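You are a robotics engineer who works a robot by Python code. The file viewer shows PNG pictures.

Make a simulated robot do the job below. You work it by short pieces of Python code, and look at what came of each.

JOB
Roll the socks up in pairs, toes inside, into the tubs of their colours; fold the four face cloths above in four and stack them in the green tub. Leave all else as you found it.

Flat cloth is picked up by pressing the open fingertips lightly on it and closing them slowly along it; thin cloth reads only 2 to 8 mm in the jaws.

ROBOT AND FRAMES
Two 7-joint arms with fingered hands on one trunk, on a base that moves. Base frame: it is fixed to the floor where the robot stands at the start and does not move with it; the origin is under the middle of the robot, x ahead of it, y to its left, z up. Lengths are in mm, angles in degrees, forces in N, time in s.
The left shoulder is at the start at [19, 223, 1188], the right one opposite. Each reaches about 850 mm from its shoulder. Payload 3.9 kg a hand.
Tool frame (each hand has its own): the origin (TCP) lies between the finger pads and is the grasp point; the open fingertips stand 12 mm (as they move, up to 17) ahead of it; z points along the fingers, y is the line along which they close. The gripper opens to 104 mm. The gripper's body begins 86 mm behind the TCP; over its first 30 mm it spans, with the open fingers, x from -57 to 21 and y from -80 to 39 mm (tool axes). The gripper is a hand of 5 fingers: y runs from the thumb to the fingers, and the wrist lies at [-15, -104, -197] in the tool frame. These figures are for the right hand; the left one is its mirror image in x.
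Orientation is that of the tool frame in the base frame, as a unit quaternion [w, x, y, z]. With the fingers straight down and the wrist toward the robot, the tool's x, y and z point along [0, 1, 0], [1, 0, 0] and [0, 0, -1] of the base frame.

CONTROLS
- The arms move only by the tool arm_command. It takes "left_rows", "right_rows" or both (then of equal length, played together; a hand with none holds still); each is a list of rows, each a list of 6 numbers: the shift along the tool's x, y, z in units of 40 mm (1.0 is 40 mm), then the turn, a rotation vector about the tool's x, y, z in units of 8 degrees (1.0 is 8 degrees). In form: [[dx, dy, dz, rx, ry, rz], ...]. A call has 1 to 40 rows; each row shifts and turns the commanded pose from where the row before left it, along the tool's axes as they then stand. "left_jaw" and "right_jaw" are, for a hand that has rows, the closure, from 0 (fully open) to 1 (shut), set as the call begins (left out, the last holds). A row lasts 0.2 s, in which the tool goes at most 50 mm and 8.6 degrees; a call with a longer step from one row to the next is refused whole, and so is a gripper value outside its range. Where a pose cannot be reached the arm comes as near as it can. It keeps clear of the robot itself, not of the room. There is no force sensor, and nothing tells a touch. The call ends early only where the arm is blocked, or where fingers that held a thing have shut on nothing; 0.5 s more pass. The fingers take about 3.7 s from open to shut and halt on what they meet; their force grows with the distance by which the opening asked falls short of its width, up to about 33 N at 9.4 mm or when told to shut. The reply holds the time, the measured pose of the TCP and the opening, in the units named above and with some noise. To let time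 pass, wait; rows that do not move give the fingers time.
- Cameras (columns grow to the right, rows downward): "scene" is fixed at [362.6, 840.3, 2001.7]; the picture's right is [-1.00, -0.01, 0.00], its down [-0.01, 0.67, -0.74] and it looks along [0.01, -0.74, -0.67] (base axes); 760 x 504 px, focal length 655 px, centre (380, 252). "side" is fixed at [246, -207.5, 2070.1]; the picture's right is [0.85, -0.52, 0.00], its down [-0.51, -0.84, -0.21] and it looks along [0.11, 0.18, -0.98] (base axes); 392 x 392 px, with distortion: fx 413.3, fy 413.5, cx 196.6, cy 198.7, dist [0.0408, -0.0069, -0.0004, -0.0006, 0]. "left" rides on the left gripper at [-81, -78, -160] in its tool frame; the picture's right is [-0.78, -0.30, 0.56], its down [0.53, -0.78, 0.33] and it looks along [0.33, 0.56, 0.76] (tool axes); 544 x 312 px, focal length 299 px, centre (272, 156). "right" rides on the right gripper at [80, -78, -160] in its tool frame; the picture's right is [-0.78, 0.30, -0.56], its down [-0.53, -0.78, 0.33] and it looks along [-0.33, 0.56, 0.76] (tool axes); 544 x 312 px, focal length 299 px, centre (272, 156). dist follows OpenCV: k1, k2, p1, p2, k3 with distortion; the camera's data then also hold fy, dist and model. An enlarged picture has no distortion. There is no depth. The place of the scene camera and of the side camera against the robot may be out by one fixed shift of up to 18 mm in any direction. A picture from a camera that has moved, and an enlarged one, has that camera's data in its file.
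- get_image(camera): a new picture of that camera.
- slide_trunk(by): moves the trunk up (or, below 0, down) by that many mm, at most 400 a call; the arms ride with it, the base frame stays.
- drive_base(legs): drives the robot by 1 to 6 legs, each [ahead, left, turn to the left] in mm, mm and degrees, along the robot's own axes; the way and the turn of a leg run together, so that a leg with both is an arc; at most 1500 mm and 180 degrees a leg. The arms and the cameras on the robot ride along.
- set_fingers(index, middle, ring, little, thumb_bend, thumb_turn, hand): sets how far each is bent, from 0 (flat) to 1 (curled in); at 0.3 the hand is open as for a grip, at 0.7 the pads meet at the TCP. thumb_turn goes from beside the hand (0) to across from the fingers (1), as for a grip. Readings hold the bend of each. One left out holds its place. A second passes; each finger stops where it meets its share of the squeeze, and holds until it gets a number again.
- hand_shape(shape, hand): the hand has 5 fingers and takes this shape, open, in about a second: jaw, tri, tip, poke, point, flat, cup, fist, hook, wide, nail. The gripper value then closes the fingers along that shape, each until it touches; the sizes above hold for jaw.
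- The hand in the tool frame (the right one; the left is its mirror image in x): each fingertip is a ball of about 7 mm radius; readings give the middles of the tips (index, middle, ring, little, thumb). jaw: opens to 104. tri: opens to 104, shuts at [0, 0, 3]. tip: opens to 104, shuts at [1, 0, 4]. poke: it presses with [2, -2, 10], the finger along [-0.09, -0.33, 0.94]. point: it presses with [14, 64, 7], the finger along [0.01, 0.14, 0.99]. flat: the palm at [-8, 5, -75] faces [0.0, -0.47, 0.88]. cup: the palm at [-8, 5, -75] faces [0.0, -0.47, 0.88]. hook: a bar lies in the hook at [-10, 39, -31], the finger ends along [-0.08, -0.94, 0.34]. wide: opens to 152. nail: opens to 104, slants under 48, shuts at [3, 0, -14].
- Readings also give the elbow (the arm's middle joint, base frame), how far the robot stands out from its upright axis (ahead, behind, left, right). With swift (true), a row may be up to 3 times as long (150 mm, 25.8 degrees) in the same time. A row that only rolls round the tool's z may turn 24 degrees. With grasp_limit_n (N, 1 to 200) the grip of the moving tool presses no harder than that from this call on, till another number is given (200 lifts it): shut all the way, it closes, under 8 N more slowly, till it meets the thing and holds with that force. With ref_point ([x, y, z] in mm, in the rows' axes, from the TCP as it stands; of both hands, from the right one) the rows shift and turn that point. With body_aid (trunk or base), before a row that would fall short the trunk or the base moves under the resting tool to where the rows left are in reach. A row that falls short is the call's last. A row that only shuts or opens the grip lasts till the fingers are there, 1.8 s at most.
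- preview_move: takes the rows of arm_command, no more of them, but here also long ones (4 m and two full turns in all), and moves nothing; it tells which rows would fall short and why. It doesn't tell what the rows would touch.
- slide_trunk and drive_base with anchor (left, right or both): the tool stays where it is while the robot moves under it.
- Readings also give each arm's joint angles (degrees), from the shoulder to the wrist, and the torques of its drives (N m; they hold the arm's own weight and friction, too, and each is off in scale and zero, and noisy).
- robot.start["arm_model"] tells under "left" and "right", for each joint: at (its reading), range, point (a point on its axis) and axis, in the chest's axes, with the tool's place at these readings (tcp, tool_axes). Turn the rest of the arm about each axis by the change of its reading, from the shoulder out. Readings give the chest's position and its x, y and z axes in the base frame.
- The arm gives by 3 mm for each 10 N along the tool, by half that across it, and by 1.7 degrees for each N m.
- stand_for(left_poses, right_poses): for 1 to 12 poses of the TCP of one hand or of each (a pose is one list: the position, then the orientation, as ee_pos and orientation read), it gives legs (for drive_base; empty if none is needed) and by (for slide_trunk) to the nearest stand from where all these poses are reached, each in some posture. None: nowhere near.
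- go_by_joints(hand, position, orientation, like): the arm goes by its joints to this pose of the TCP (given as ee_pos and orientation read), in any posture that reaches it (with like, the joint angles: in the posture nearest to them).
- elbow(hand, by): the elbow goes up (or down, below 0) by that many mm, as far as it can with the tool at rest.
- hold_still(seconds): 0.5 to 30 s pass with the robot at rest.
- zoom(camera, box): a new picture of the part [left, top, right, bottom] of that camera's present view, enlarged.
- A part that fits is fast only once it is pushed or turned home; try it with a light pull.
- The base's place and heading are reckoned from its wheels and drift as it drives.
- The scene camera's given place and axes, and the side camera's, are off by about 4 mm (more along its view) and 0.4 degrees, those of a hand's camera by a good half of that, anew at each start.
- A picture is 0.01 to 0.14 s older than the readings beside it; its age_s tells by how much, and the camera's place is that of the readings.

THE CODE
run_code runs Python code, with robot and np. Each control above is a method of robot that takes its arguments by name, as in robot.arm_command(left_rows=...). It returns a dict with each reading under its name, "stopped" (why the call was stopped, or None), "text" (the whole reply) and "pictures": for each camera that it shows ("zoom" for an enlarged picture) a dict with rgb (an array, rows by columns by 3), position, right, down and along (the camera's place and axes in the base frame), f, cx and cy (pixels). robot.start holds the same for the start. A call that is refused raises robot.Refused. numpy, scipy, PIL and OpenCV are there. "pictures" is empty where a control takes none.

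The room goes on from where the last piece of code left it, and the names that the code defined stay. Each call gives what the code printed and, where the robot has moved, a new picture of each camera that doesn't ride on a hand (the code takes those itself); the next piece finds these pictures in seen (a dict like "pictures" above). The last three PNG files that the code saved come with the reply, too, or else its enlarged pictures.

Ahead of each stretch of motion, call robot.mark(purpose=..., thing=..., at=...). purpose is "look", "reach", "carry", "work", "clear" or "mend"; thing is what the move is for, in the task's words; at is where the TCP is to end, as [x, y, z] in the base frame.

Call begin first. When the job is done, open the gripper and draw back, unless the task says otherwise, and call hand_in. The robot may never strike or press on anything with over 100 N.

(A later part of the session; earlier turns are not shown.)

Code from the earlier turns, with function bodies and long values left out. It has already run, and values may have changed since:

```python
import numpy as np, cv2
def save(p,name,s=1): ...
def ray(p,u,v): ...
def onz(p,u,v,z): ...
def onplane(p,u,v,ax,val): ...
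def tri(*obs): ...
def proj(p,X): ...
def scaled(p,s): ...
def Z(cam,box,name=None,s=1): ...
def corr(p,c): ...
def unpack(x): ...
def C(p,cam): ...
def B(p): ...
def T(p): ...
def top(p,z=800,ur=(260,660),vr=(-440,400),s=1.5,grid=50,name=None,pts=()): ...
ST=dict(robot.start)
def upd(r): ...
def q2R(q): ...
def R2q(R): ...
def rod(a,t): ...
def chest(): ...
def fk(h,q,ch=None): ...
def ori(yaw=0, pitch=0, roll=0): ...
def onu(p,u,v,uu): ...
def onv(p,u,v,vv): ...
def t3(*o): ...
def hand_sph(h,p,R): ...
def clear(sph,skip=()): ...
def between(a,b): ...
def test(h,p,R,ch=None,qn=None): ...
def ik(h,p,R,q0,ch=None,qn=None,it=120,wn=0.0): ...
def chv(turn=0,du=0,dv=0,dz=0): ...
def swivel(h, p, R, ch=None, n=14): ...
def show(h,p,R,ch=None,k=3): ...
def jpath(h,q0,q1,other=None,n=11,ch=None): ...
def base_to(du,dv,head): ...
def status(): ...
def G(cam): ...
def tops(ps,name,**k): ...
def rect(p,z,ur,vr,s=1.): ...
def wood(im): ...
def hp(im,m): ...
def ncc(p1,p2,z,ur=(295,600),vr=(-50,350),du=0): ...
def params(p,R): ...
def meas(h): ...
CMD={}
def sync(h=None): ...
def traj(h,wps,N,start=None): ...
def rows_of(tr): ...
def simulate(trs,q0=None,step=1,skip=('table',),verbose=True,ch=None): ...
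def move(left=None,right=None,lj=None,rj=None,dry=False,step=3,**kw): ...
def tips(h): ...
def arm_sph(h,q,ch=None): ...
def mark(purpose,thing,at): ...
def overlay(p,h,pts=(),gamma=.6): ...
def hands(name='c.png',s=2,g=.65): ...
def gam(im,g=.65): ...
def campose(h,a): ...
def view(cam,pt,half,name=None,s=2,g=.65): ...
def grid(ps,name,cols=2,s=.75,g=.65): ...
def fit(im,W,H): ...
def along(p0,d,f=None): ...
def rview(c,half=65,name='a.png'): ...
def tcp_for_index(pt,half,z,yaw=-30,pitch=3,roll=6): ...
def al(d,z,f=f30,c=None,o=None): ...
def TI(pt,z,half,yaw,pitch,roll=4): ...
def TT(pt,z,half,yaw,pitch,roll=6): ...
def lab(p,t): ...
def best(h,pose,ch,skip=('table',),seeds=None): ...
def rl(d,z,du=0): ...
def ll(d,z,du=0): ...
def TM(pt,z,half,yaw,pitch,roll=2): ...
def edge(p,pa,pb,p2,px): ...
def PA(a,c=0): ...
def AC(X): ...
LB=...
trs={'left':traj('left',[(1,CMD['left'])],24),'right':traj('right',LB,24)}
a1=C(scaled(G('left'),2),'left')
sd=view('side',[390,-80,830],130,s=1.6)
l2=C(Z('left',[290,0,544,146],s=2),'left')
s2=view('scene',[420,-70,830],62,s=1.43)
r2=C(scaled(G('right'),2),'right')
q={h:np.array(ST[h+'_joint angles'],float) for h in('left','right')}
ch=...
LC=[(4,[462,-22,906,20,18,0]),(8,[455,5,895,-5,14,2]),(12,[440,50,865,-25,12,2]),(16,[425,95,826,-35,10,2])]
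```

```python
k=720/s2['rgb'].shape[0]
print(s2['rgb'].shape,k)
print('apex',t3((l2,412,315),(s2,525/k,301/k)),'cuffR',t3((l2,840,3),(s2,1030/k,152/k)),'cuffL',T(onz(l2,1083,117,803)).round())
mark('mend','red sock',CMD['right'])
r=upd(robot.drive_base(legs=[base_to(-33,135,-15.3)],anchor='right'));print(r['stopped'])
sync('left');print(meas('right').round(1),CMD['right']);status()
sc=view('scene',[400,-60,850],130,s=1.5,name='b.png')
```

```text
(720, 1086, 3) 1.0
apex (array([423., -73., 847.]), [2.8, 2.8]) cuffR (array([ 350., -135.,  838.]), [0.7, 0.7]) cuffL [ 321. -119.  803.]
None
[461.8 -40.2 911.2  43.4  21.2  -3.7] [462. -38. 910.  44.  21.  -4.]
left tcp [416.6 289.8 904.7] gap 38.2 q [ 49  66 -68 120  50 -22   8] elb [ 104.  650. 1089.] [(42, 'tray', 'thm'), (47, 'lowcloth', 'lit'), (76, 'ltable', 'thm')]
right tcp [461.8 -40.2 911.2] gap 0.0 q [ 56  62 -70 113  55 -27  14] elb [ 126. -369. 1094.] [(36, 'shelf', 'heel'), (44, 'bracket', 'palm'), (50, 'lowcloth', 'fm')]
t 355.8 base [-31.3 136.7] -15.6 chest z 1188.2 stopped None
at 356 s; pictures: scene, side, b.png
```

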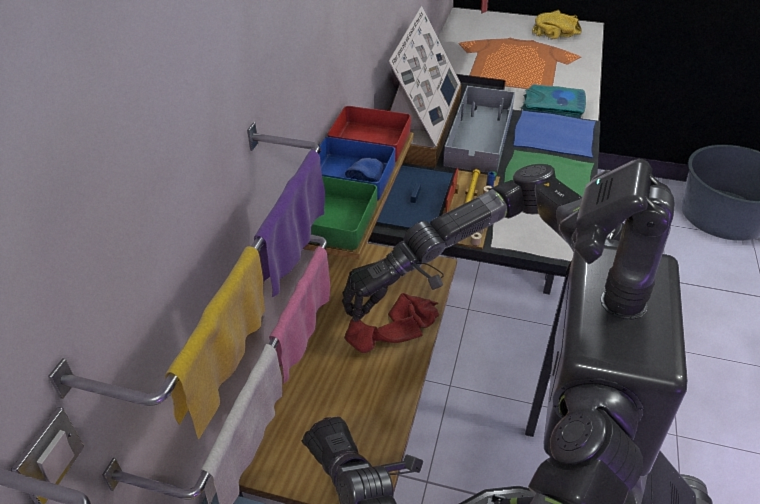

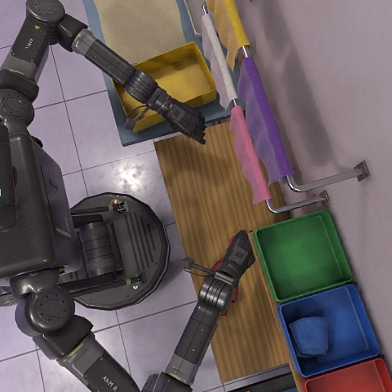

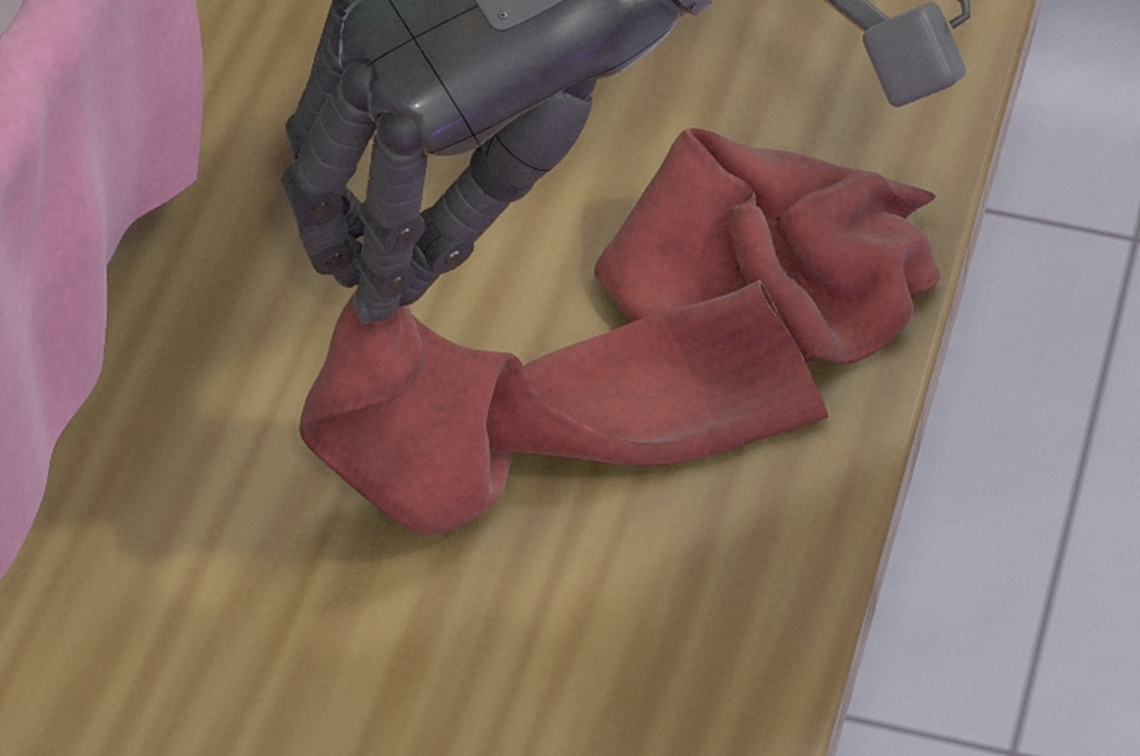

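```python
sync('right')
LC=[(4,[448,-8,915,20,20,0]),(8,[425,42,898,-4,18,2]),(12,[408,88,858,-20,17,2]),(15,[402,112,828,-25,16,2])]
trs={'left':traj('left',[(1,CMD['left'])],15),'right':traj('right',LC,15)};simulate(trs,step=2)
trs=move(right=LC,dry=True,step=20)
```

```text
0 l [ 48  66 -68 120  50 -22   9] e0 [(43, 'tray', 'thm'), (48, 'lowcloth', 'lit')] | r [ 56  62 -70 113  55 -27  14] e0 [(37, 'shelf', 'heel'), (45, 'bracket', 'palm')] | (254, 'fm', 'fm')
 2 l [ 48  66 -68 120  50 -22   9] e0 [(43, 'tray', 'thm'), (48, 'lowcloth', 'lit')] | r [ 50  60 -64 117  38 -37  33] e0 [(43, 'shelf', 'heel'), (48, 'lowcloth', 'fm')] | (247, 'fm', 'fm')
 4 l [ 48  66 -68 120  50 -22   9] e0 [(43, 'tray', 'thm'), (48, 'lowcloth', 'lit')] | r [ 44  52 -59 123  20 -56  52] e0 [(43, 'lowcloth', 'kn'), (53, 'shelf', 'palm')] | (232, 'fm', 'kn')
 6 l [ 48  66 -68 120  50 -22   9] e0 [(43, 'tray', 'thm'), (48, 'lowcloth', 'lit')] | r [ 42  43 -59 126   9 -75  63] e0 [(50, 'lowcloth', 'kn'), (70, 'shelf', 'palm')] | (201, 'kn', 'cam')
 8 l [ 48  66 -68 120  50 -22   9] e0 [(43, 'tray', 'thm'), (48, 'lowcloth', 'lit')] | r [ 40  32 -62 124  -1 -90  70] e0 [(66, 'lowcloth', 'kn'), (97, 'shelf', 'kn')] | (153, 'kn', 'cam')
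10 l [ 48  66 -68 120  50 -22   9] e0 [(43, 'tray', 'thm'), (48, 'lowcloth', 'lit')] | r [  39   23  -65  120  -10 -100   75] e0 [(83, 'lowcloth', 'kn'), (128, 'shelf', 'kn')] | (110, 'kn', 'cam')
12 l [ 48  66 -68 120  50 -22   9] e0 [(43, 'tray', 'thm'), (48, 'lowcloth', 'lit')] | r [  37   16  -68  114  -15 -106   80] e0 [(102, 'lowcloth', 'kn'), (161, 'shelf', 'kn')] | (76, 'kn', 'cam')
14 l [ 48  66 -68 120  50 -22   9] e0 [(43, 'tray', 'thm'), (48, 'lowcloth', 'lit')] | r [  36   11  -69  107  -19 -107   84] e0 [(123, 'lowcloth', 'kn'), (150, 'tray', 'cam')] | (53, 'kn', 'cam')
15 l [ 48  66 -68 120  50 -22   9] e0 [(43, 'tray', 'thm'), (48, 'lowcloth', 'lit')] | r [  35   10  -70  106  -19 -107   85] e0 [(128, 'lowcloth', 'kn'), (143, 'tray', 'cam')] | (49, 'kn', 'cam')
max step 16.6 7.3
 0 r [ 56  62 -70 113  55 -27  14] e0 [(37, 'shelf', 'heel'), (45, 'bracket', 'palm')] | (256, 'fm', 'fm')
15 r [  35   10  -70  106  -19 -107   85] e0 [(128, 'lowcloth', 'kn'), (143, 'tray', 'cam')] | (50, 'kn', 'cam')
every row is in reach
right fingertips at the last pose, as now bent (base frame): [[426.0, 4.0, 824.0], [415.0, -9.0, 823.0], [401.0, -18.0, 826.0], [389.0, -28.0, 838.0], [412.0, 8.0, 821.0]]
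at 356 s; pictures: scene, side
```

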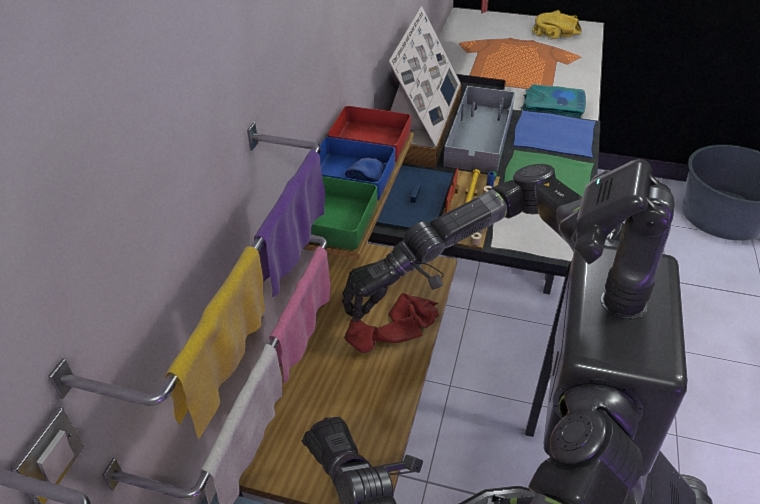

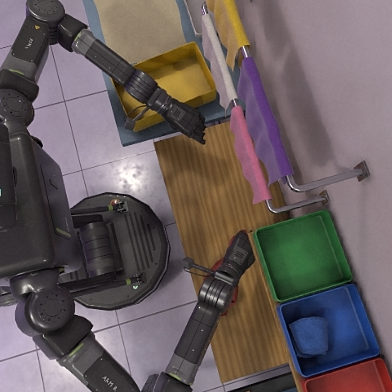

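```python
LC1=[(4,[448,-8,915,20,20,0]),(8,[427,38,903,-4,18,2]),(11,[415,66,882,-20,17,2])]
mark('mend','red sock',LC1[-1][1])
move(right=LC1,grasp_limit_n=5)
sc=view('scene',[400,-20,840],130,s=1.5,name='b.png')
a1=view('left',[410,10,830],110);b1=C(scaled(G('right'),2),'right');grid([a1,b1],'a.png',cols=1,s=1)
```

```text
right at [414.9  66.8 882.  -20.   17.1   2. ] off [-0.1  0.8  0.   0.   0.1  0. ] gap 0.0 elb [ 184. -178.  942.]
at 359 s; pictures: scene, side, b.png, a.png
```

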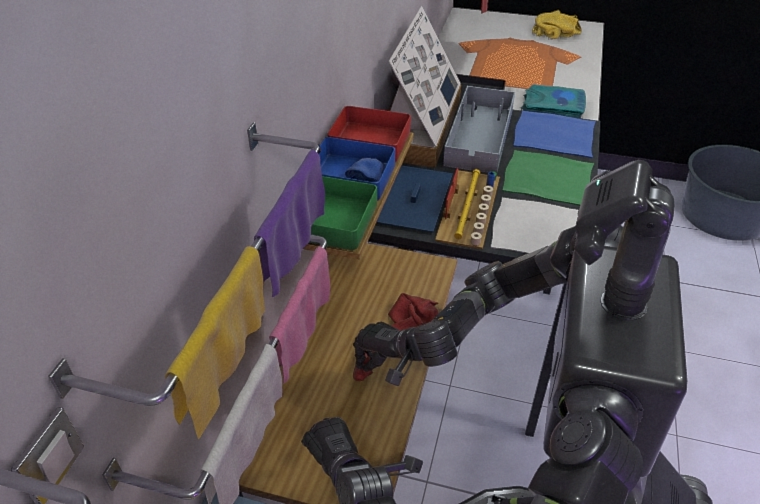

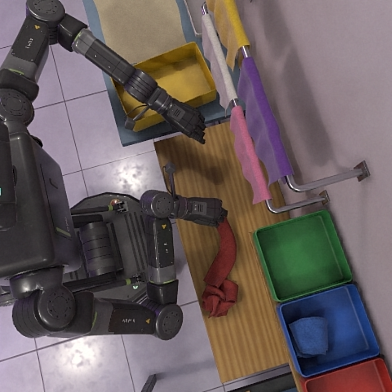

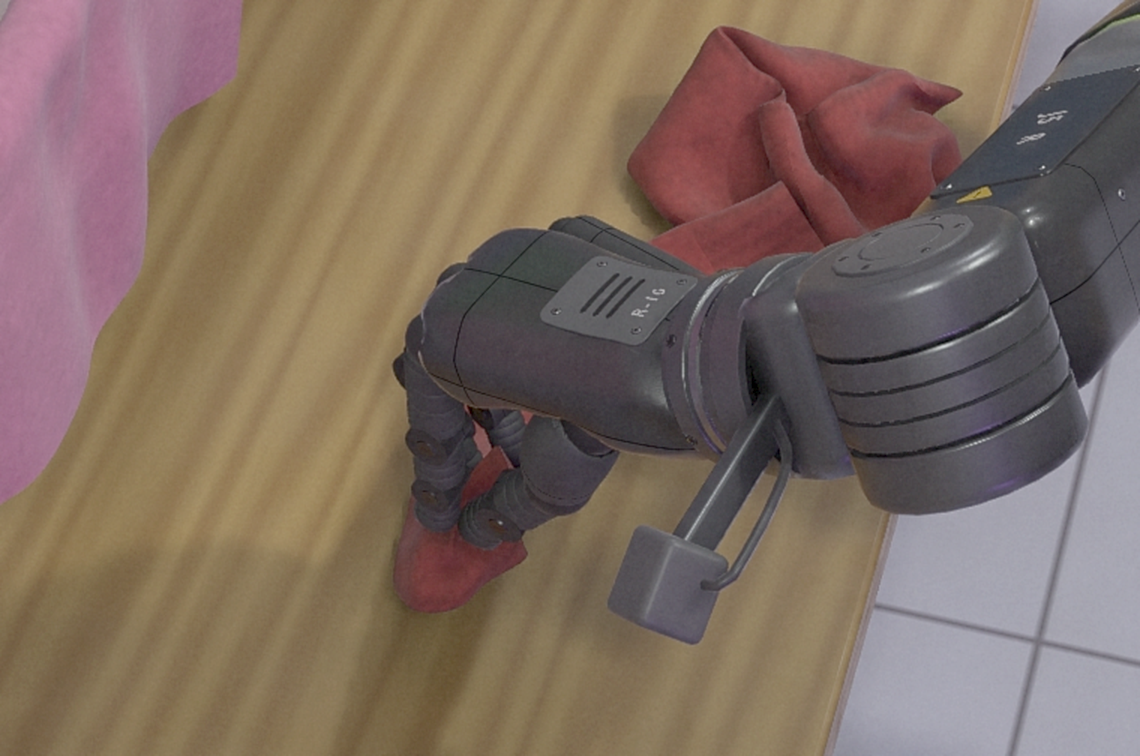

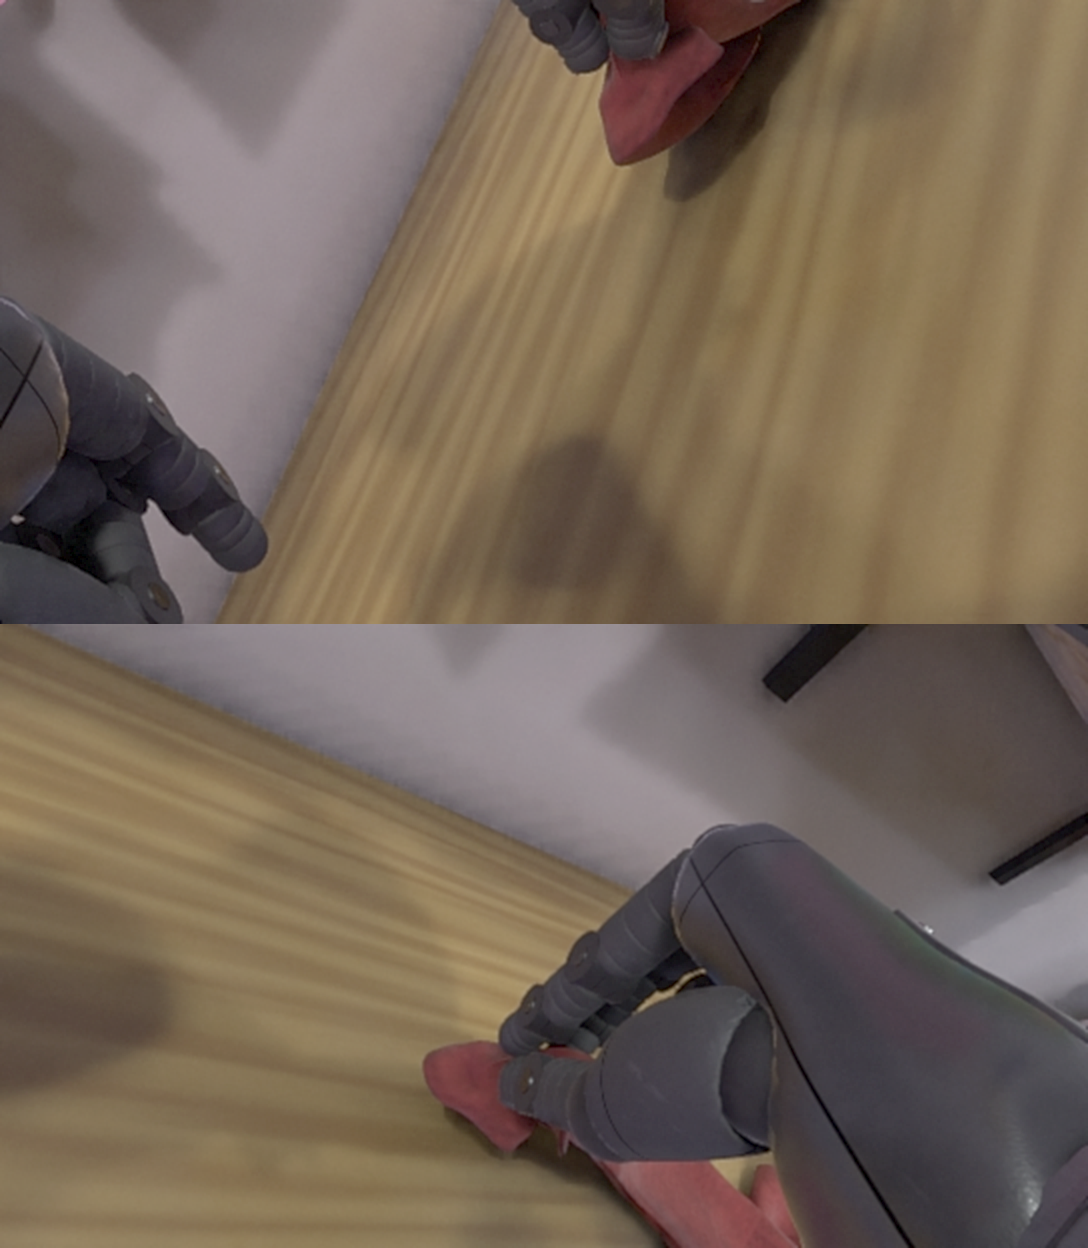

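```python
sd=view('side',[400,-40,820],160,s=2)
im=top(sd,z=805,ur=(280,520),vr=(-240,140),s=3,grid=40,name='b.png')
```

```text
at 359 s; pictures: b.png
```

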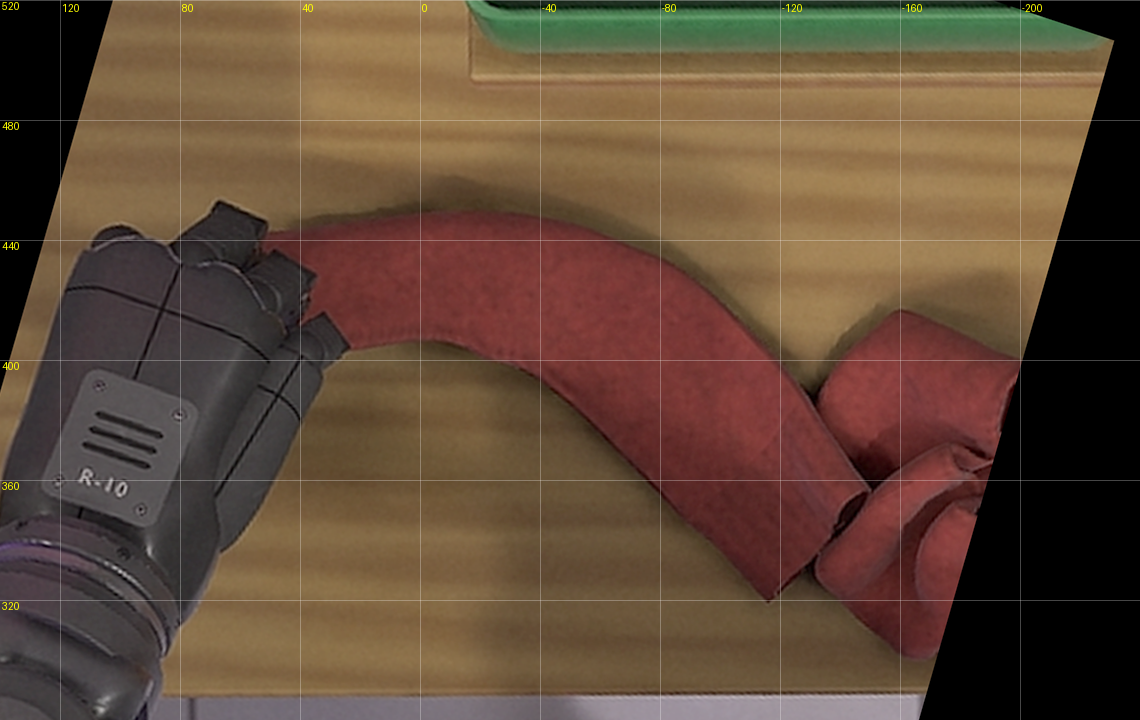

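```python
LD=[(3,[396,92,852,-27,17,2]),(6,[398,122,828,-30,17,2]),(8,[408,140,820,-30,17,2])]
wl=[(5,[395,305,965,-56,20,9])]
trs=move(left=wl,right=LD,dry=True,step=2)
```

```text
max step 19.5 3.1
 0 l [ 48  65 -68 120  50 -22   9] e0 [(43, 'tray', 'thm'), (48, 'lowcloth', 'lit')] | r [  39   19  -65  118  -12 -107   78] e0 [(80, 'lowcloth', 'kn'), (128, 'shelf', 'kn')] | (94, 'kn', 'cam')
 2 l [ 52  68 -69 123  55 -25   7] e0 [(38, 'lowcloth', 'lit'), (47, 'tray', 'thm')] | r [  37   15  -67  114  -17 -110   82] e0 [(103, 'lowcloth', 'kn'), (157, 'shelf', 'kn')] | (69, 'kn', 'cam')
 4 l [ 58  71 -69 126  64 -30   3] e0 [(40, 'lowcloth', 'lit'), (68, 'tray', 'thm')] | r [  36   10  -69  108  -20 -112   85] e0 [(120, 'lowcloth', 'kn'), (153, 'tray', 'cam')] | (56, 'kn', 'cam')
 6 l [ 59  72 -68 127  66 -32   2] e0 [(42, 'lowcloth', 'lit'), (73, 'tray', 'thm')] | r [  35    6  -70  102  -22 -111   88] e0 [(126, 'tray', 'cam'), (130, 'lowcloth', 'kn')] | (53, 'kn', 'cam')
 8 l [ 59  72 -68 127  66 -32   2] e0 [(42, 'lowcloth', 'lit'), (73, 'tray', 'thm')] | r [  36    3  -71   97  -22 -109   89] e0 [(106, 'tray', 'cam'), (131, 'lowcloth', 'kn')] | (47, 'kn', 'cam')
every row is in reach
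left fingertips at the last pose, as now bent (base frame): [[471.0, 167.0, 970.0], [457.0, 210.0, 1009.0], [469.0, 221.0, 1017.0], [477.0, 228.0, 1024.0], [455.0, 214.0, 953.0]]
right fingertips at the last pose, as now bent (base frame): [[439.0, 29.0, 816.0], [427.0, 17.0, 815.0], [412.0, 9.0, 818.0], [399.0, 0.0, 830.0], [426.0, 34.0, 813.0]]
at 359 s; pictures: scene, side
```

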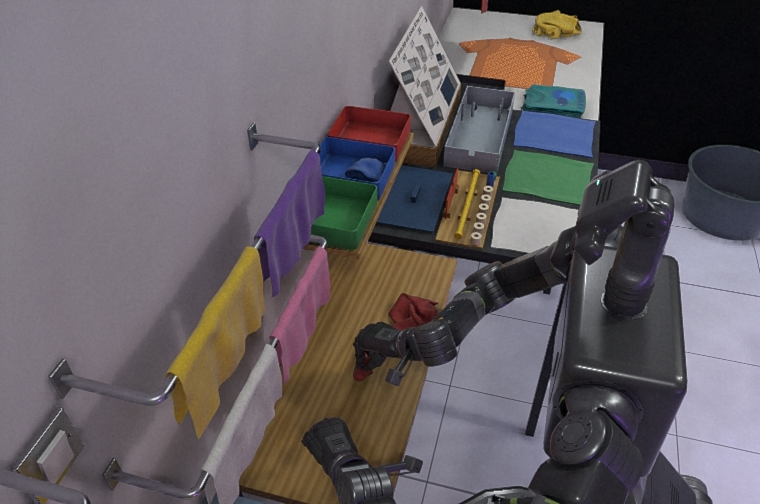

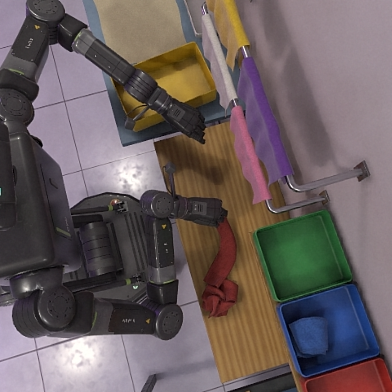

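```python
mark('mend','red sock',LD[-1][1])
move(left=wl,right=LD,grasp_limit_n=5)
sd=view('side',[400,10,820],170,s=2)
im=top(sd,z=805,ur=(280,520),vr=(-200,180),s=3,grid=40,name='b.png')
a1,b1=rview([415,120,815],70)
```

```text
left at [394.7 306.  964.5 -55.8  20.1   8.8] off [-0.3  1.  -0.5  0.2  0.1 -0.2] gap 38.2 elb [  93.  664. 1129.]
right at [408.  141.2 819.7 -29.7  17.    1.8] off [ 0.   1.2 -0.3  0.3  0.  -0.2] gap 0.0 elb [177. -86. 921.]
at 361 s; pictures: scene, side, b.png, a.png
```

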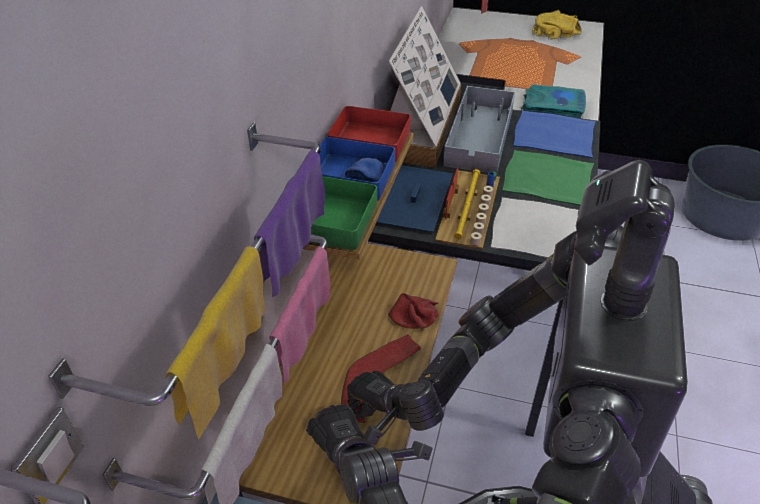

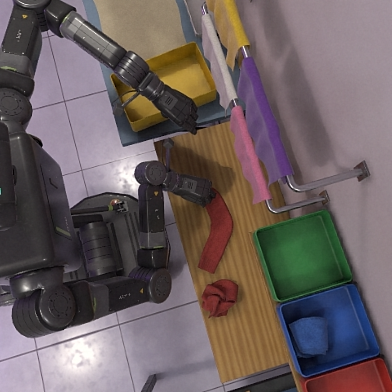

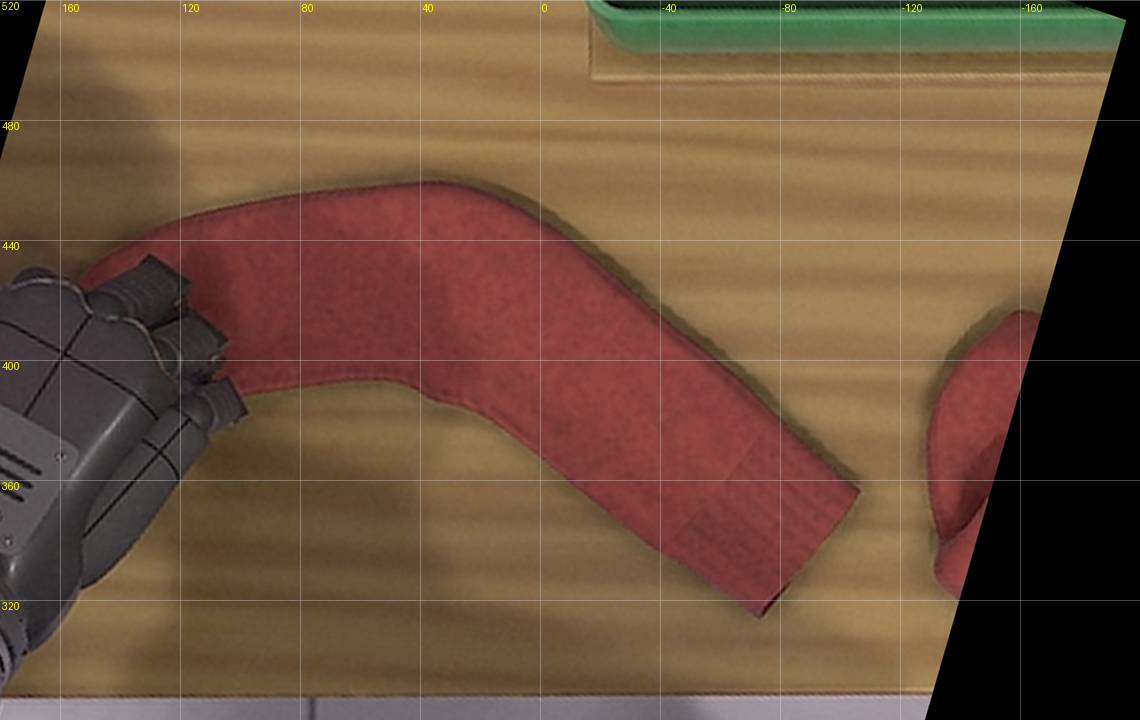

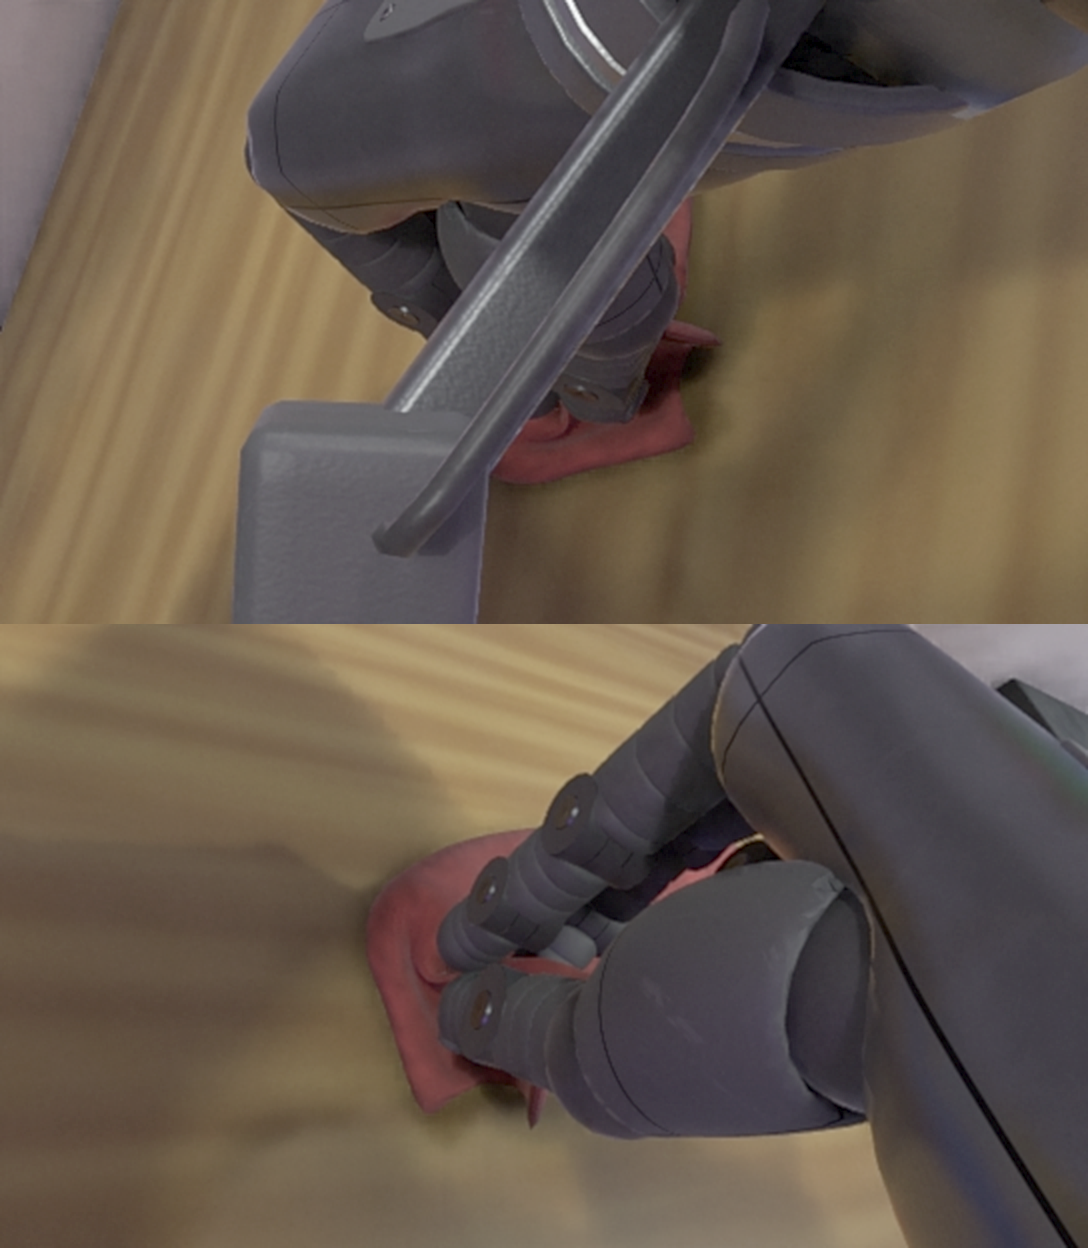

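```python
w=[(2,[408,140,823,-30,17,2]),(5,[406,135,862,-24,15,2]),(10,[372,0,915,10,12,2]),(16,[338,-150,900,48,10,2])]
trs=move(right=w,dry=True,step=4)
mark('reach','second red sock, toe',w[-1][1])
move(right=w,rj=1-38/104,grasp_limit_n=200)
b1=view('right',[335,-185,825],70);sc=view('scene',[340,-180,825],70,s=1.43)
save(np.vstack([gam(b1['rgb'],.6),fit(gam(sc['rgb'],.6),1088,720)]),'a.png')
sd=view('side',[400,30,820],180,s=2)
im=top(sd,z=805,ur=(280,520),vr=(-160,220),s=3,grid=40,name='b.png')
```

```text
max step 36.9 8.3
 0 r [  36    3  -70   97  -22 -109   89] e0 [(106, 'tray', 'cam'), (131, 'lowcloth', 'kn')] | (48, 'kn', 'cam')
 4 r [  38    5  -69  103  -19 -111   84] e0 [(109, 'lowcloth', 'kn'), (129, 'tray', 'cam')] | (32, 'kn', 'cam')
 8 r [  38   26  -61  128    0 -101   68] e0 [(85, 'lowcloth', 'lit'), (115, 'shelf', 'kn')] | (137, 'kn', 'cam')
12 r [ 32  70 -48 135  38 -50  42] e0 [(94, 'shelf', 'kn'), (103, 'bracket', 'kn')] | (296, 'fm', 'fm')
16 r [ 34  87 -53 120 102 -29 -31] e0 [(105, 'shelf', 'palm'), (121, 'tubs', 'palm')] | (375, 'fm', 'fm')
every row is in reach
right fingertips at the last pose, as now bent (base frame): [[288.0, -225.0, 895.0], [297.0, -239.0, 895.0], [302.0, -255.0, 898.0], [309.0, -269.0, 910.0], [280.0, -237.0, 894.0]]
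right at [ 337.9 -148.7  898.8   48.     9.9    1.9] off [-0.1  1.3 -1.2  0.  -0.1 -0.1] gap 36.5 elb [  15. -414. 1164.]
at 366 s; pictures: scene, side, a.png, b.png
```

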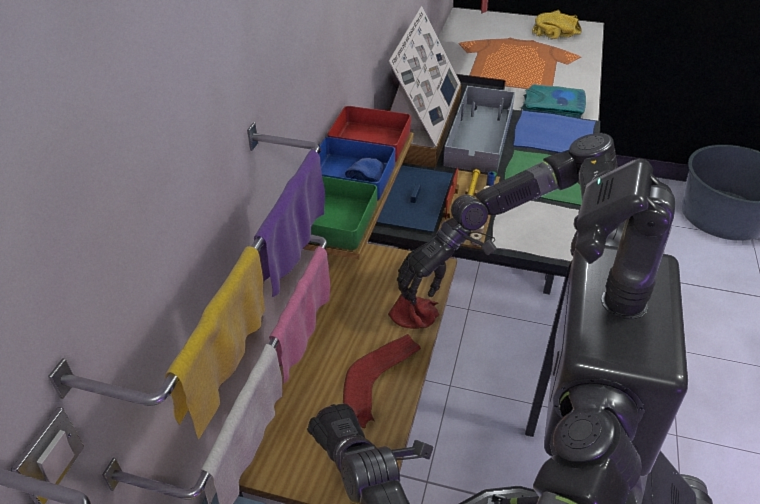

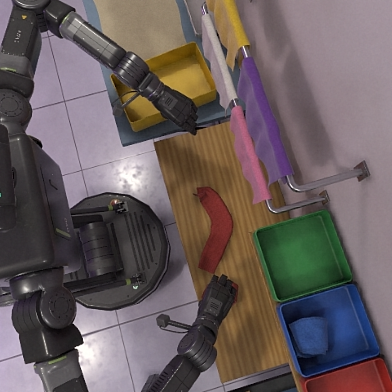

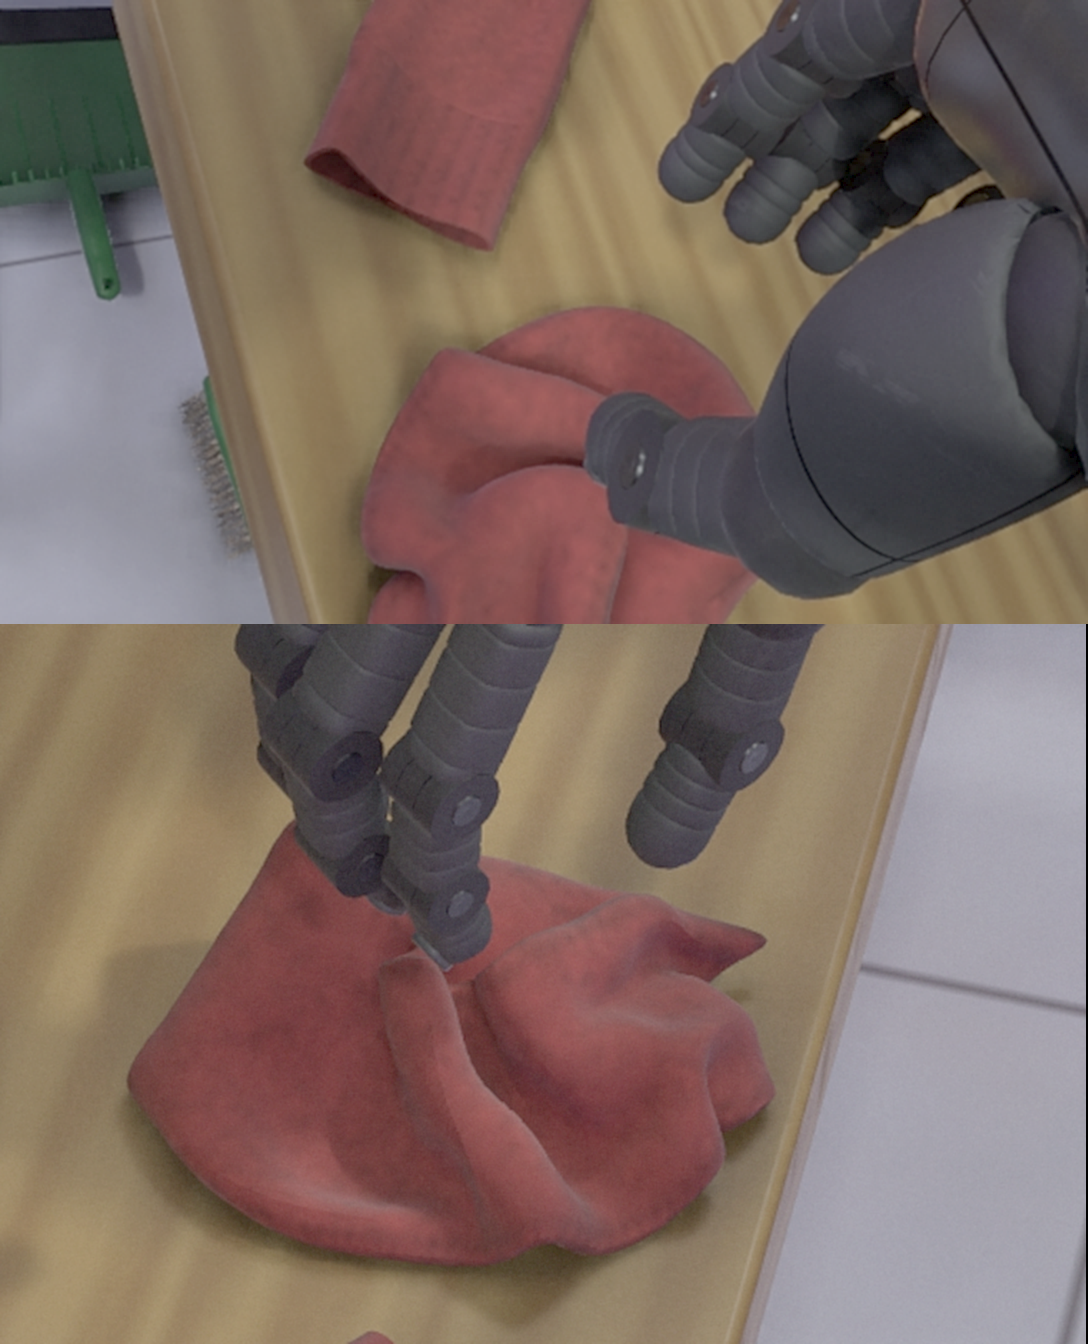

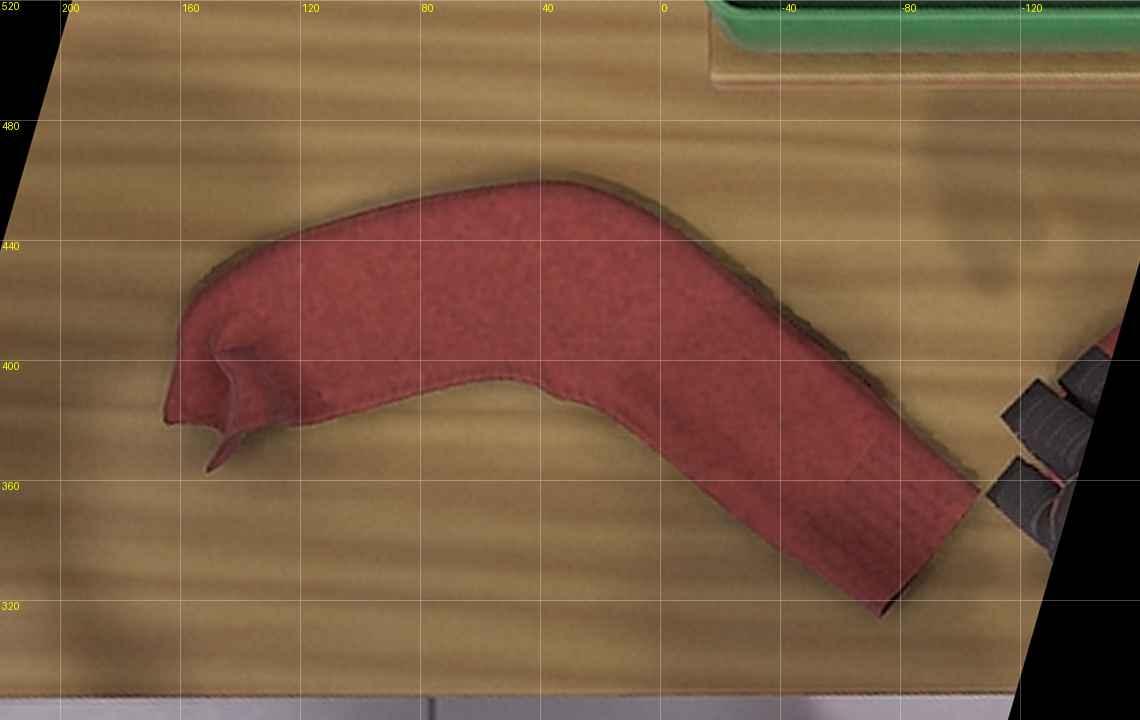

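```python
sd0=view('side',[390,-280,830],120,s=1.6);k=sd0['rgb'].shape[0]/624
def S0(x,y): return (sd0,(x-1088)*k,y*k)
def SC(x,y): return (sc,x,y-624)
print('tip1',t3(S0(1143,235),SC(765,940)))
print('tip2',t3(S0(1095,150),SC(772,1095)),t3((b1,372,610),SC(772,1095)))
print('corner',t3((b1,372,555),SC(722,1160)))
print('pleat L',t3((b1,445,350),SC(545,1245)))
print('fin far',t3(S0(1222,88),SC(500,960)))
print('fin mid',t3(S0(1190,170),SC(650,898)))
print('dome far',t3(S0(1180,68),(b1,560,466)),t3((b1,560,466),SC(500,1030)))
print('pleat R',t3(S0(1262,75),SC(400,962)))
print(tips('right'))
```

```text
tip1 (array([ 304., -225.,  803.]), [0.2, 0.2])
tip2 (array([ 295., -189.,  799.]), [0.1, 0.1]) (array([ 297., -180.,  810.]), [3.5, 3.5])
corner (array([ 304., -170.,  800.]), [3.4, 3.4])
pleat L (array([ 331., -131.,  810.]), [3.8, 3.8])
fin far (array([ 349., -178.,  832.]), [0.2, 0.2])
fin mid (array([ 327., -205.,  830.]), [1.8, 1.8])
dome far (array([ 335., -168.,  842.]), [1.6, 1.6]) (array([ 346., -169.,  824.]), [0.3, 0.3])
pleat R (array([ 367., -178.,  827.]), [1.4, 1.4])
[[ 350.7 -125.5  900.2]
 [ 363.9 -136.1  899.2]
 [ 376.2 -146.   902.1]
 [ 387.3 -157.7  914.3]
 [ 320.  -168.1  890.5]]
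at 366 s; pictures: 945_zoom.png
```

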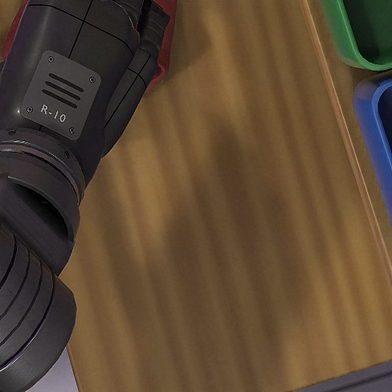

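```python
w=[(2,[330,-174,868,43,9,2]),(5,[325,-185,824,40,7,2])]
mark('reach','second red sock, toe',w[-1][1])
move(right=w,grasp_limit_n=200)
b0=view('right',[325,-185,820],55)
w=[(11,[325,-185,823,40,7,2])]
move(right=w,rj=1,grasp_limit_n=6)
b1=view('right',[325,-185,820],55)
grid([b0,b1],'a.png',cols=1,s=1)
```

```text
right at [ 325.  -184.   822.8   40.2    7.4    1.9] off [-0.   1.  -1.2  0.2  0.4 -0.1] gap 36.5 elb [  12. -414. 1155.]
right at [ 325.1 -183.5  822.1   40.3    7.4    1.9] off [ 0.1  1.5 -0.9  0.3  0.4 -0.1] gap 0.0 elb [  13. -413. 1155.]
at 371 s; pictures: scene, side, a.png
```

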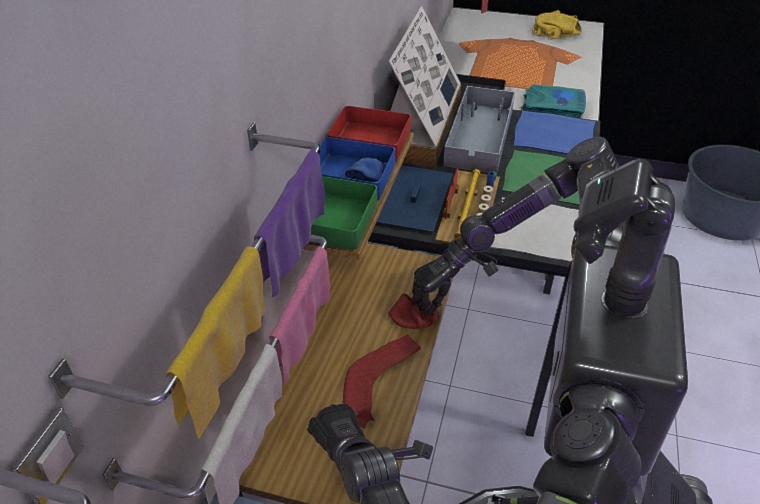

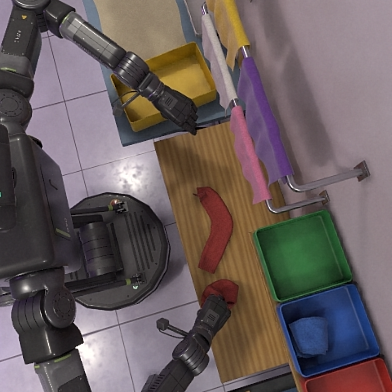

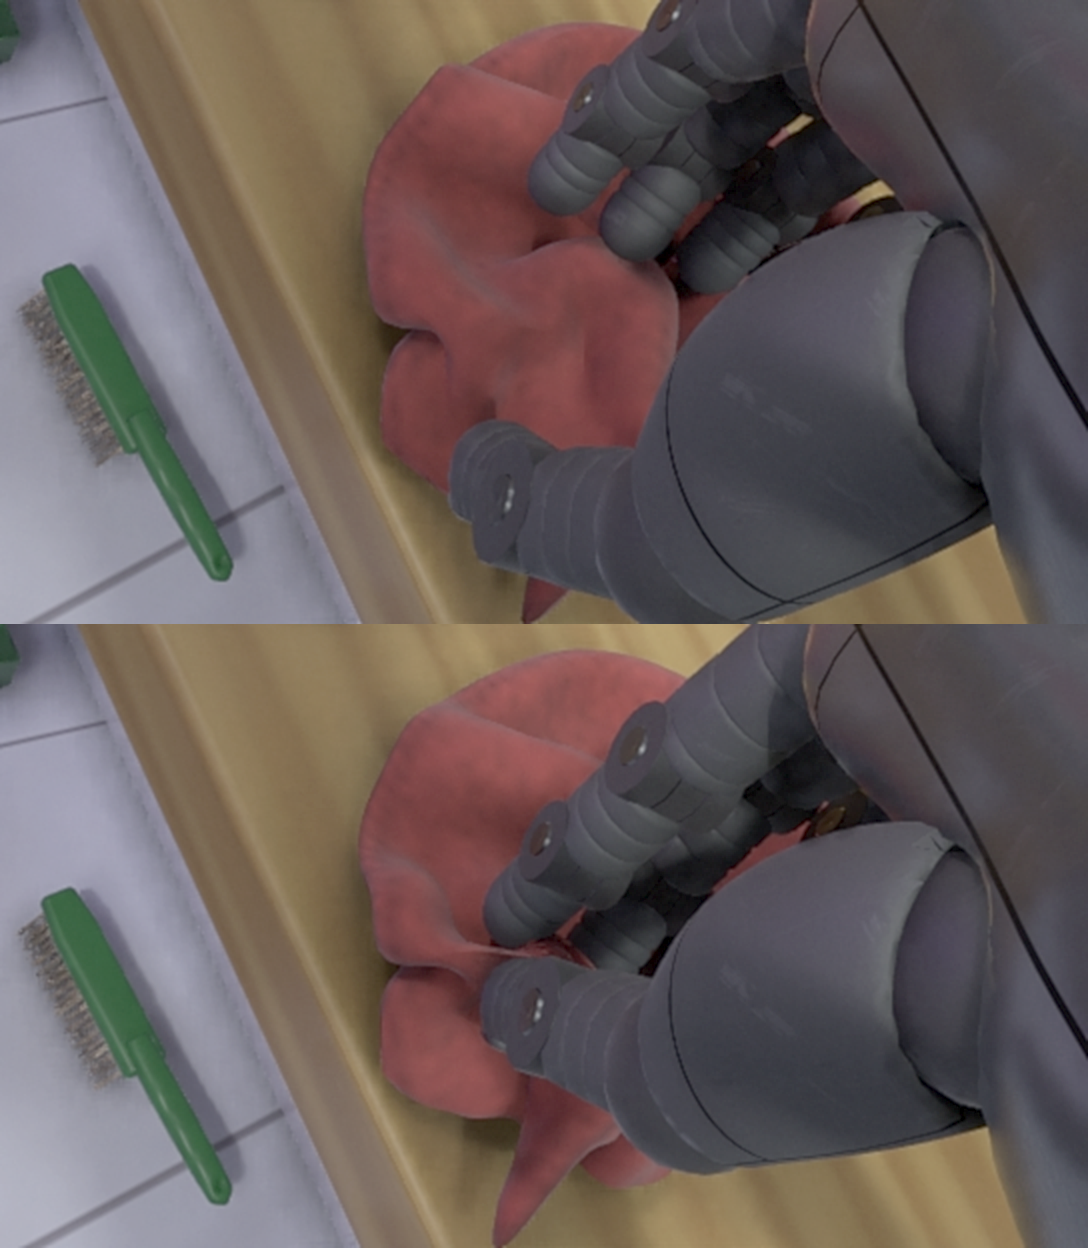

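```python
w=[(3,[335,-180,880,36,8,1]),(7,[355,-165,985,26,8,-2]),(10,[366,-150,1050,18,6,-4])]
trs=move(right=w,dry=True,step=2)
```

```text
max step 28.6 3.6
 0 r [ 27  86 -60 115  90 -19 -22] e0 [(166, 'shelf', 'heel'), (183, 'tubs', 'heel')] | (432, 'fm', 'fm')
 2 r [ 29  89 -58 120  84 -20 -12] e0 [(144, 'shelf', 'palm'), (161, 'tubs', 'heel')] | (420, 'fm', 'fm')
 4 r [ 33  92 -54 125  76 -26   4] e0 [(105, 'shelf', 'kn'), (124, 'tubs', 'kn')] | (405, 'fm', 'fm')
 6 r [ 39  92 -48 130  70 -37  18] e0 [(63, 'shelf', 'kn'), (78, 'tubs', 'kn')] | (394, 'fm', 'fm')
 8 r [ 45  88 -41 133  69 -53  28] e0 [(24, 'shelf', 'lit'), (38, 'tubs', 'lit')] | (387, 'fm', 'fm')
10 r [ 53  79 -37 134  69 -71  34] e0 [(19, 'shelf', 'lit'), (23, 'tubs', 'lit')] | (385, 'fm', 'fm')
every row is in reach
right fingertips at the last pose, as now bent (base frame): [[317.0, -234.0, 1045.0], [318.0, -251.0, 1046.0], [315.0, -267.0, 1051.0], [315.0, -281.0, 1064.0], [303.0, -241.0, 1044.0]]
at 371 s; pictures: scene, side
```

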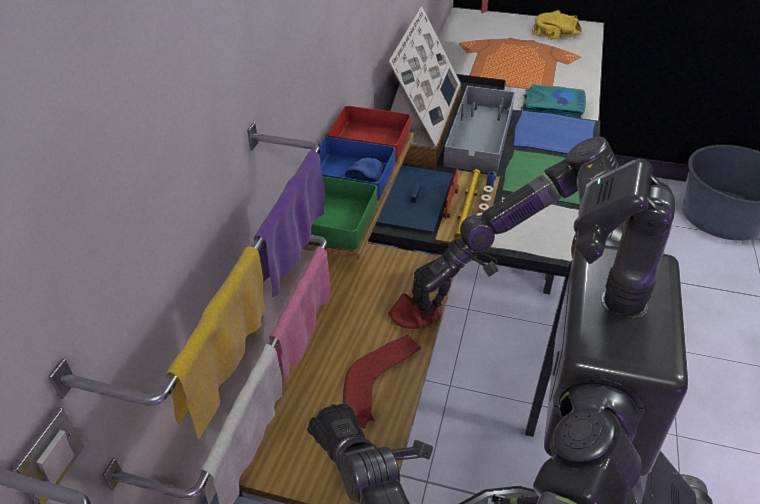

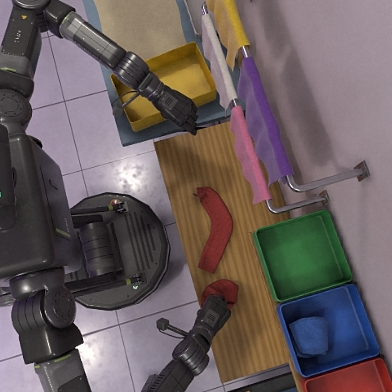

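```python
w=[(3,[333,-180,880,36,8,1]),(7,[345,-165,985,26,8,-2]),(10,[354,-150,1050,18,7,-4])]
mark('carry','second red sock',w[-1][1])
move(right=w,grasp_limit_n=6)
sc=view('scene',[350,-150,910],140,s=1.5,name='b.png')
b1=C(scaled(G('right'),2),'right');sd=view('side',[350,-150,900],100,s=1.6)
save(np.hstack([gam(b1['rgb'],.6),fit(gam(sd['rgb'],.7),624,624)]),'a.png')
```

```text
right at [ 354.4 -148.4 1049.4   17.9    7.    -3.9] off [ 0.4  1.6 -0.6 -0.1  0.   0.1] gap 0.0 elb [  39. -410. 1162.]
at 375 s; pictures: scene, side, b.png, a.png
```

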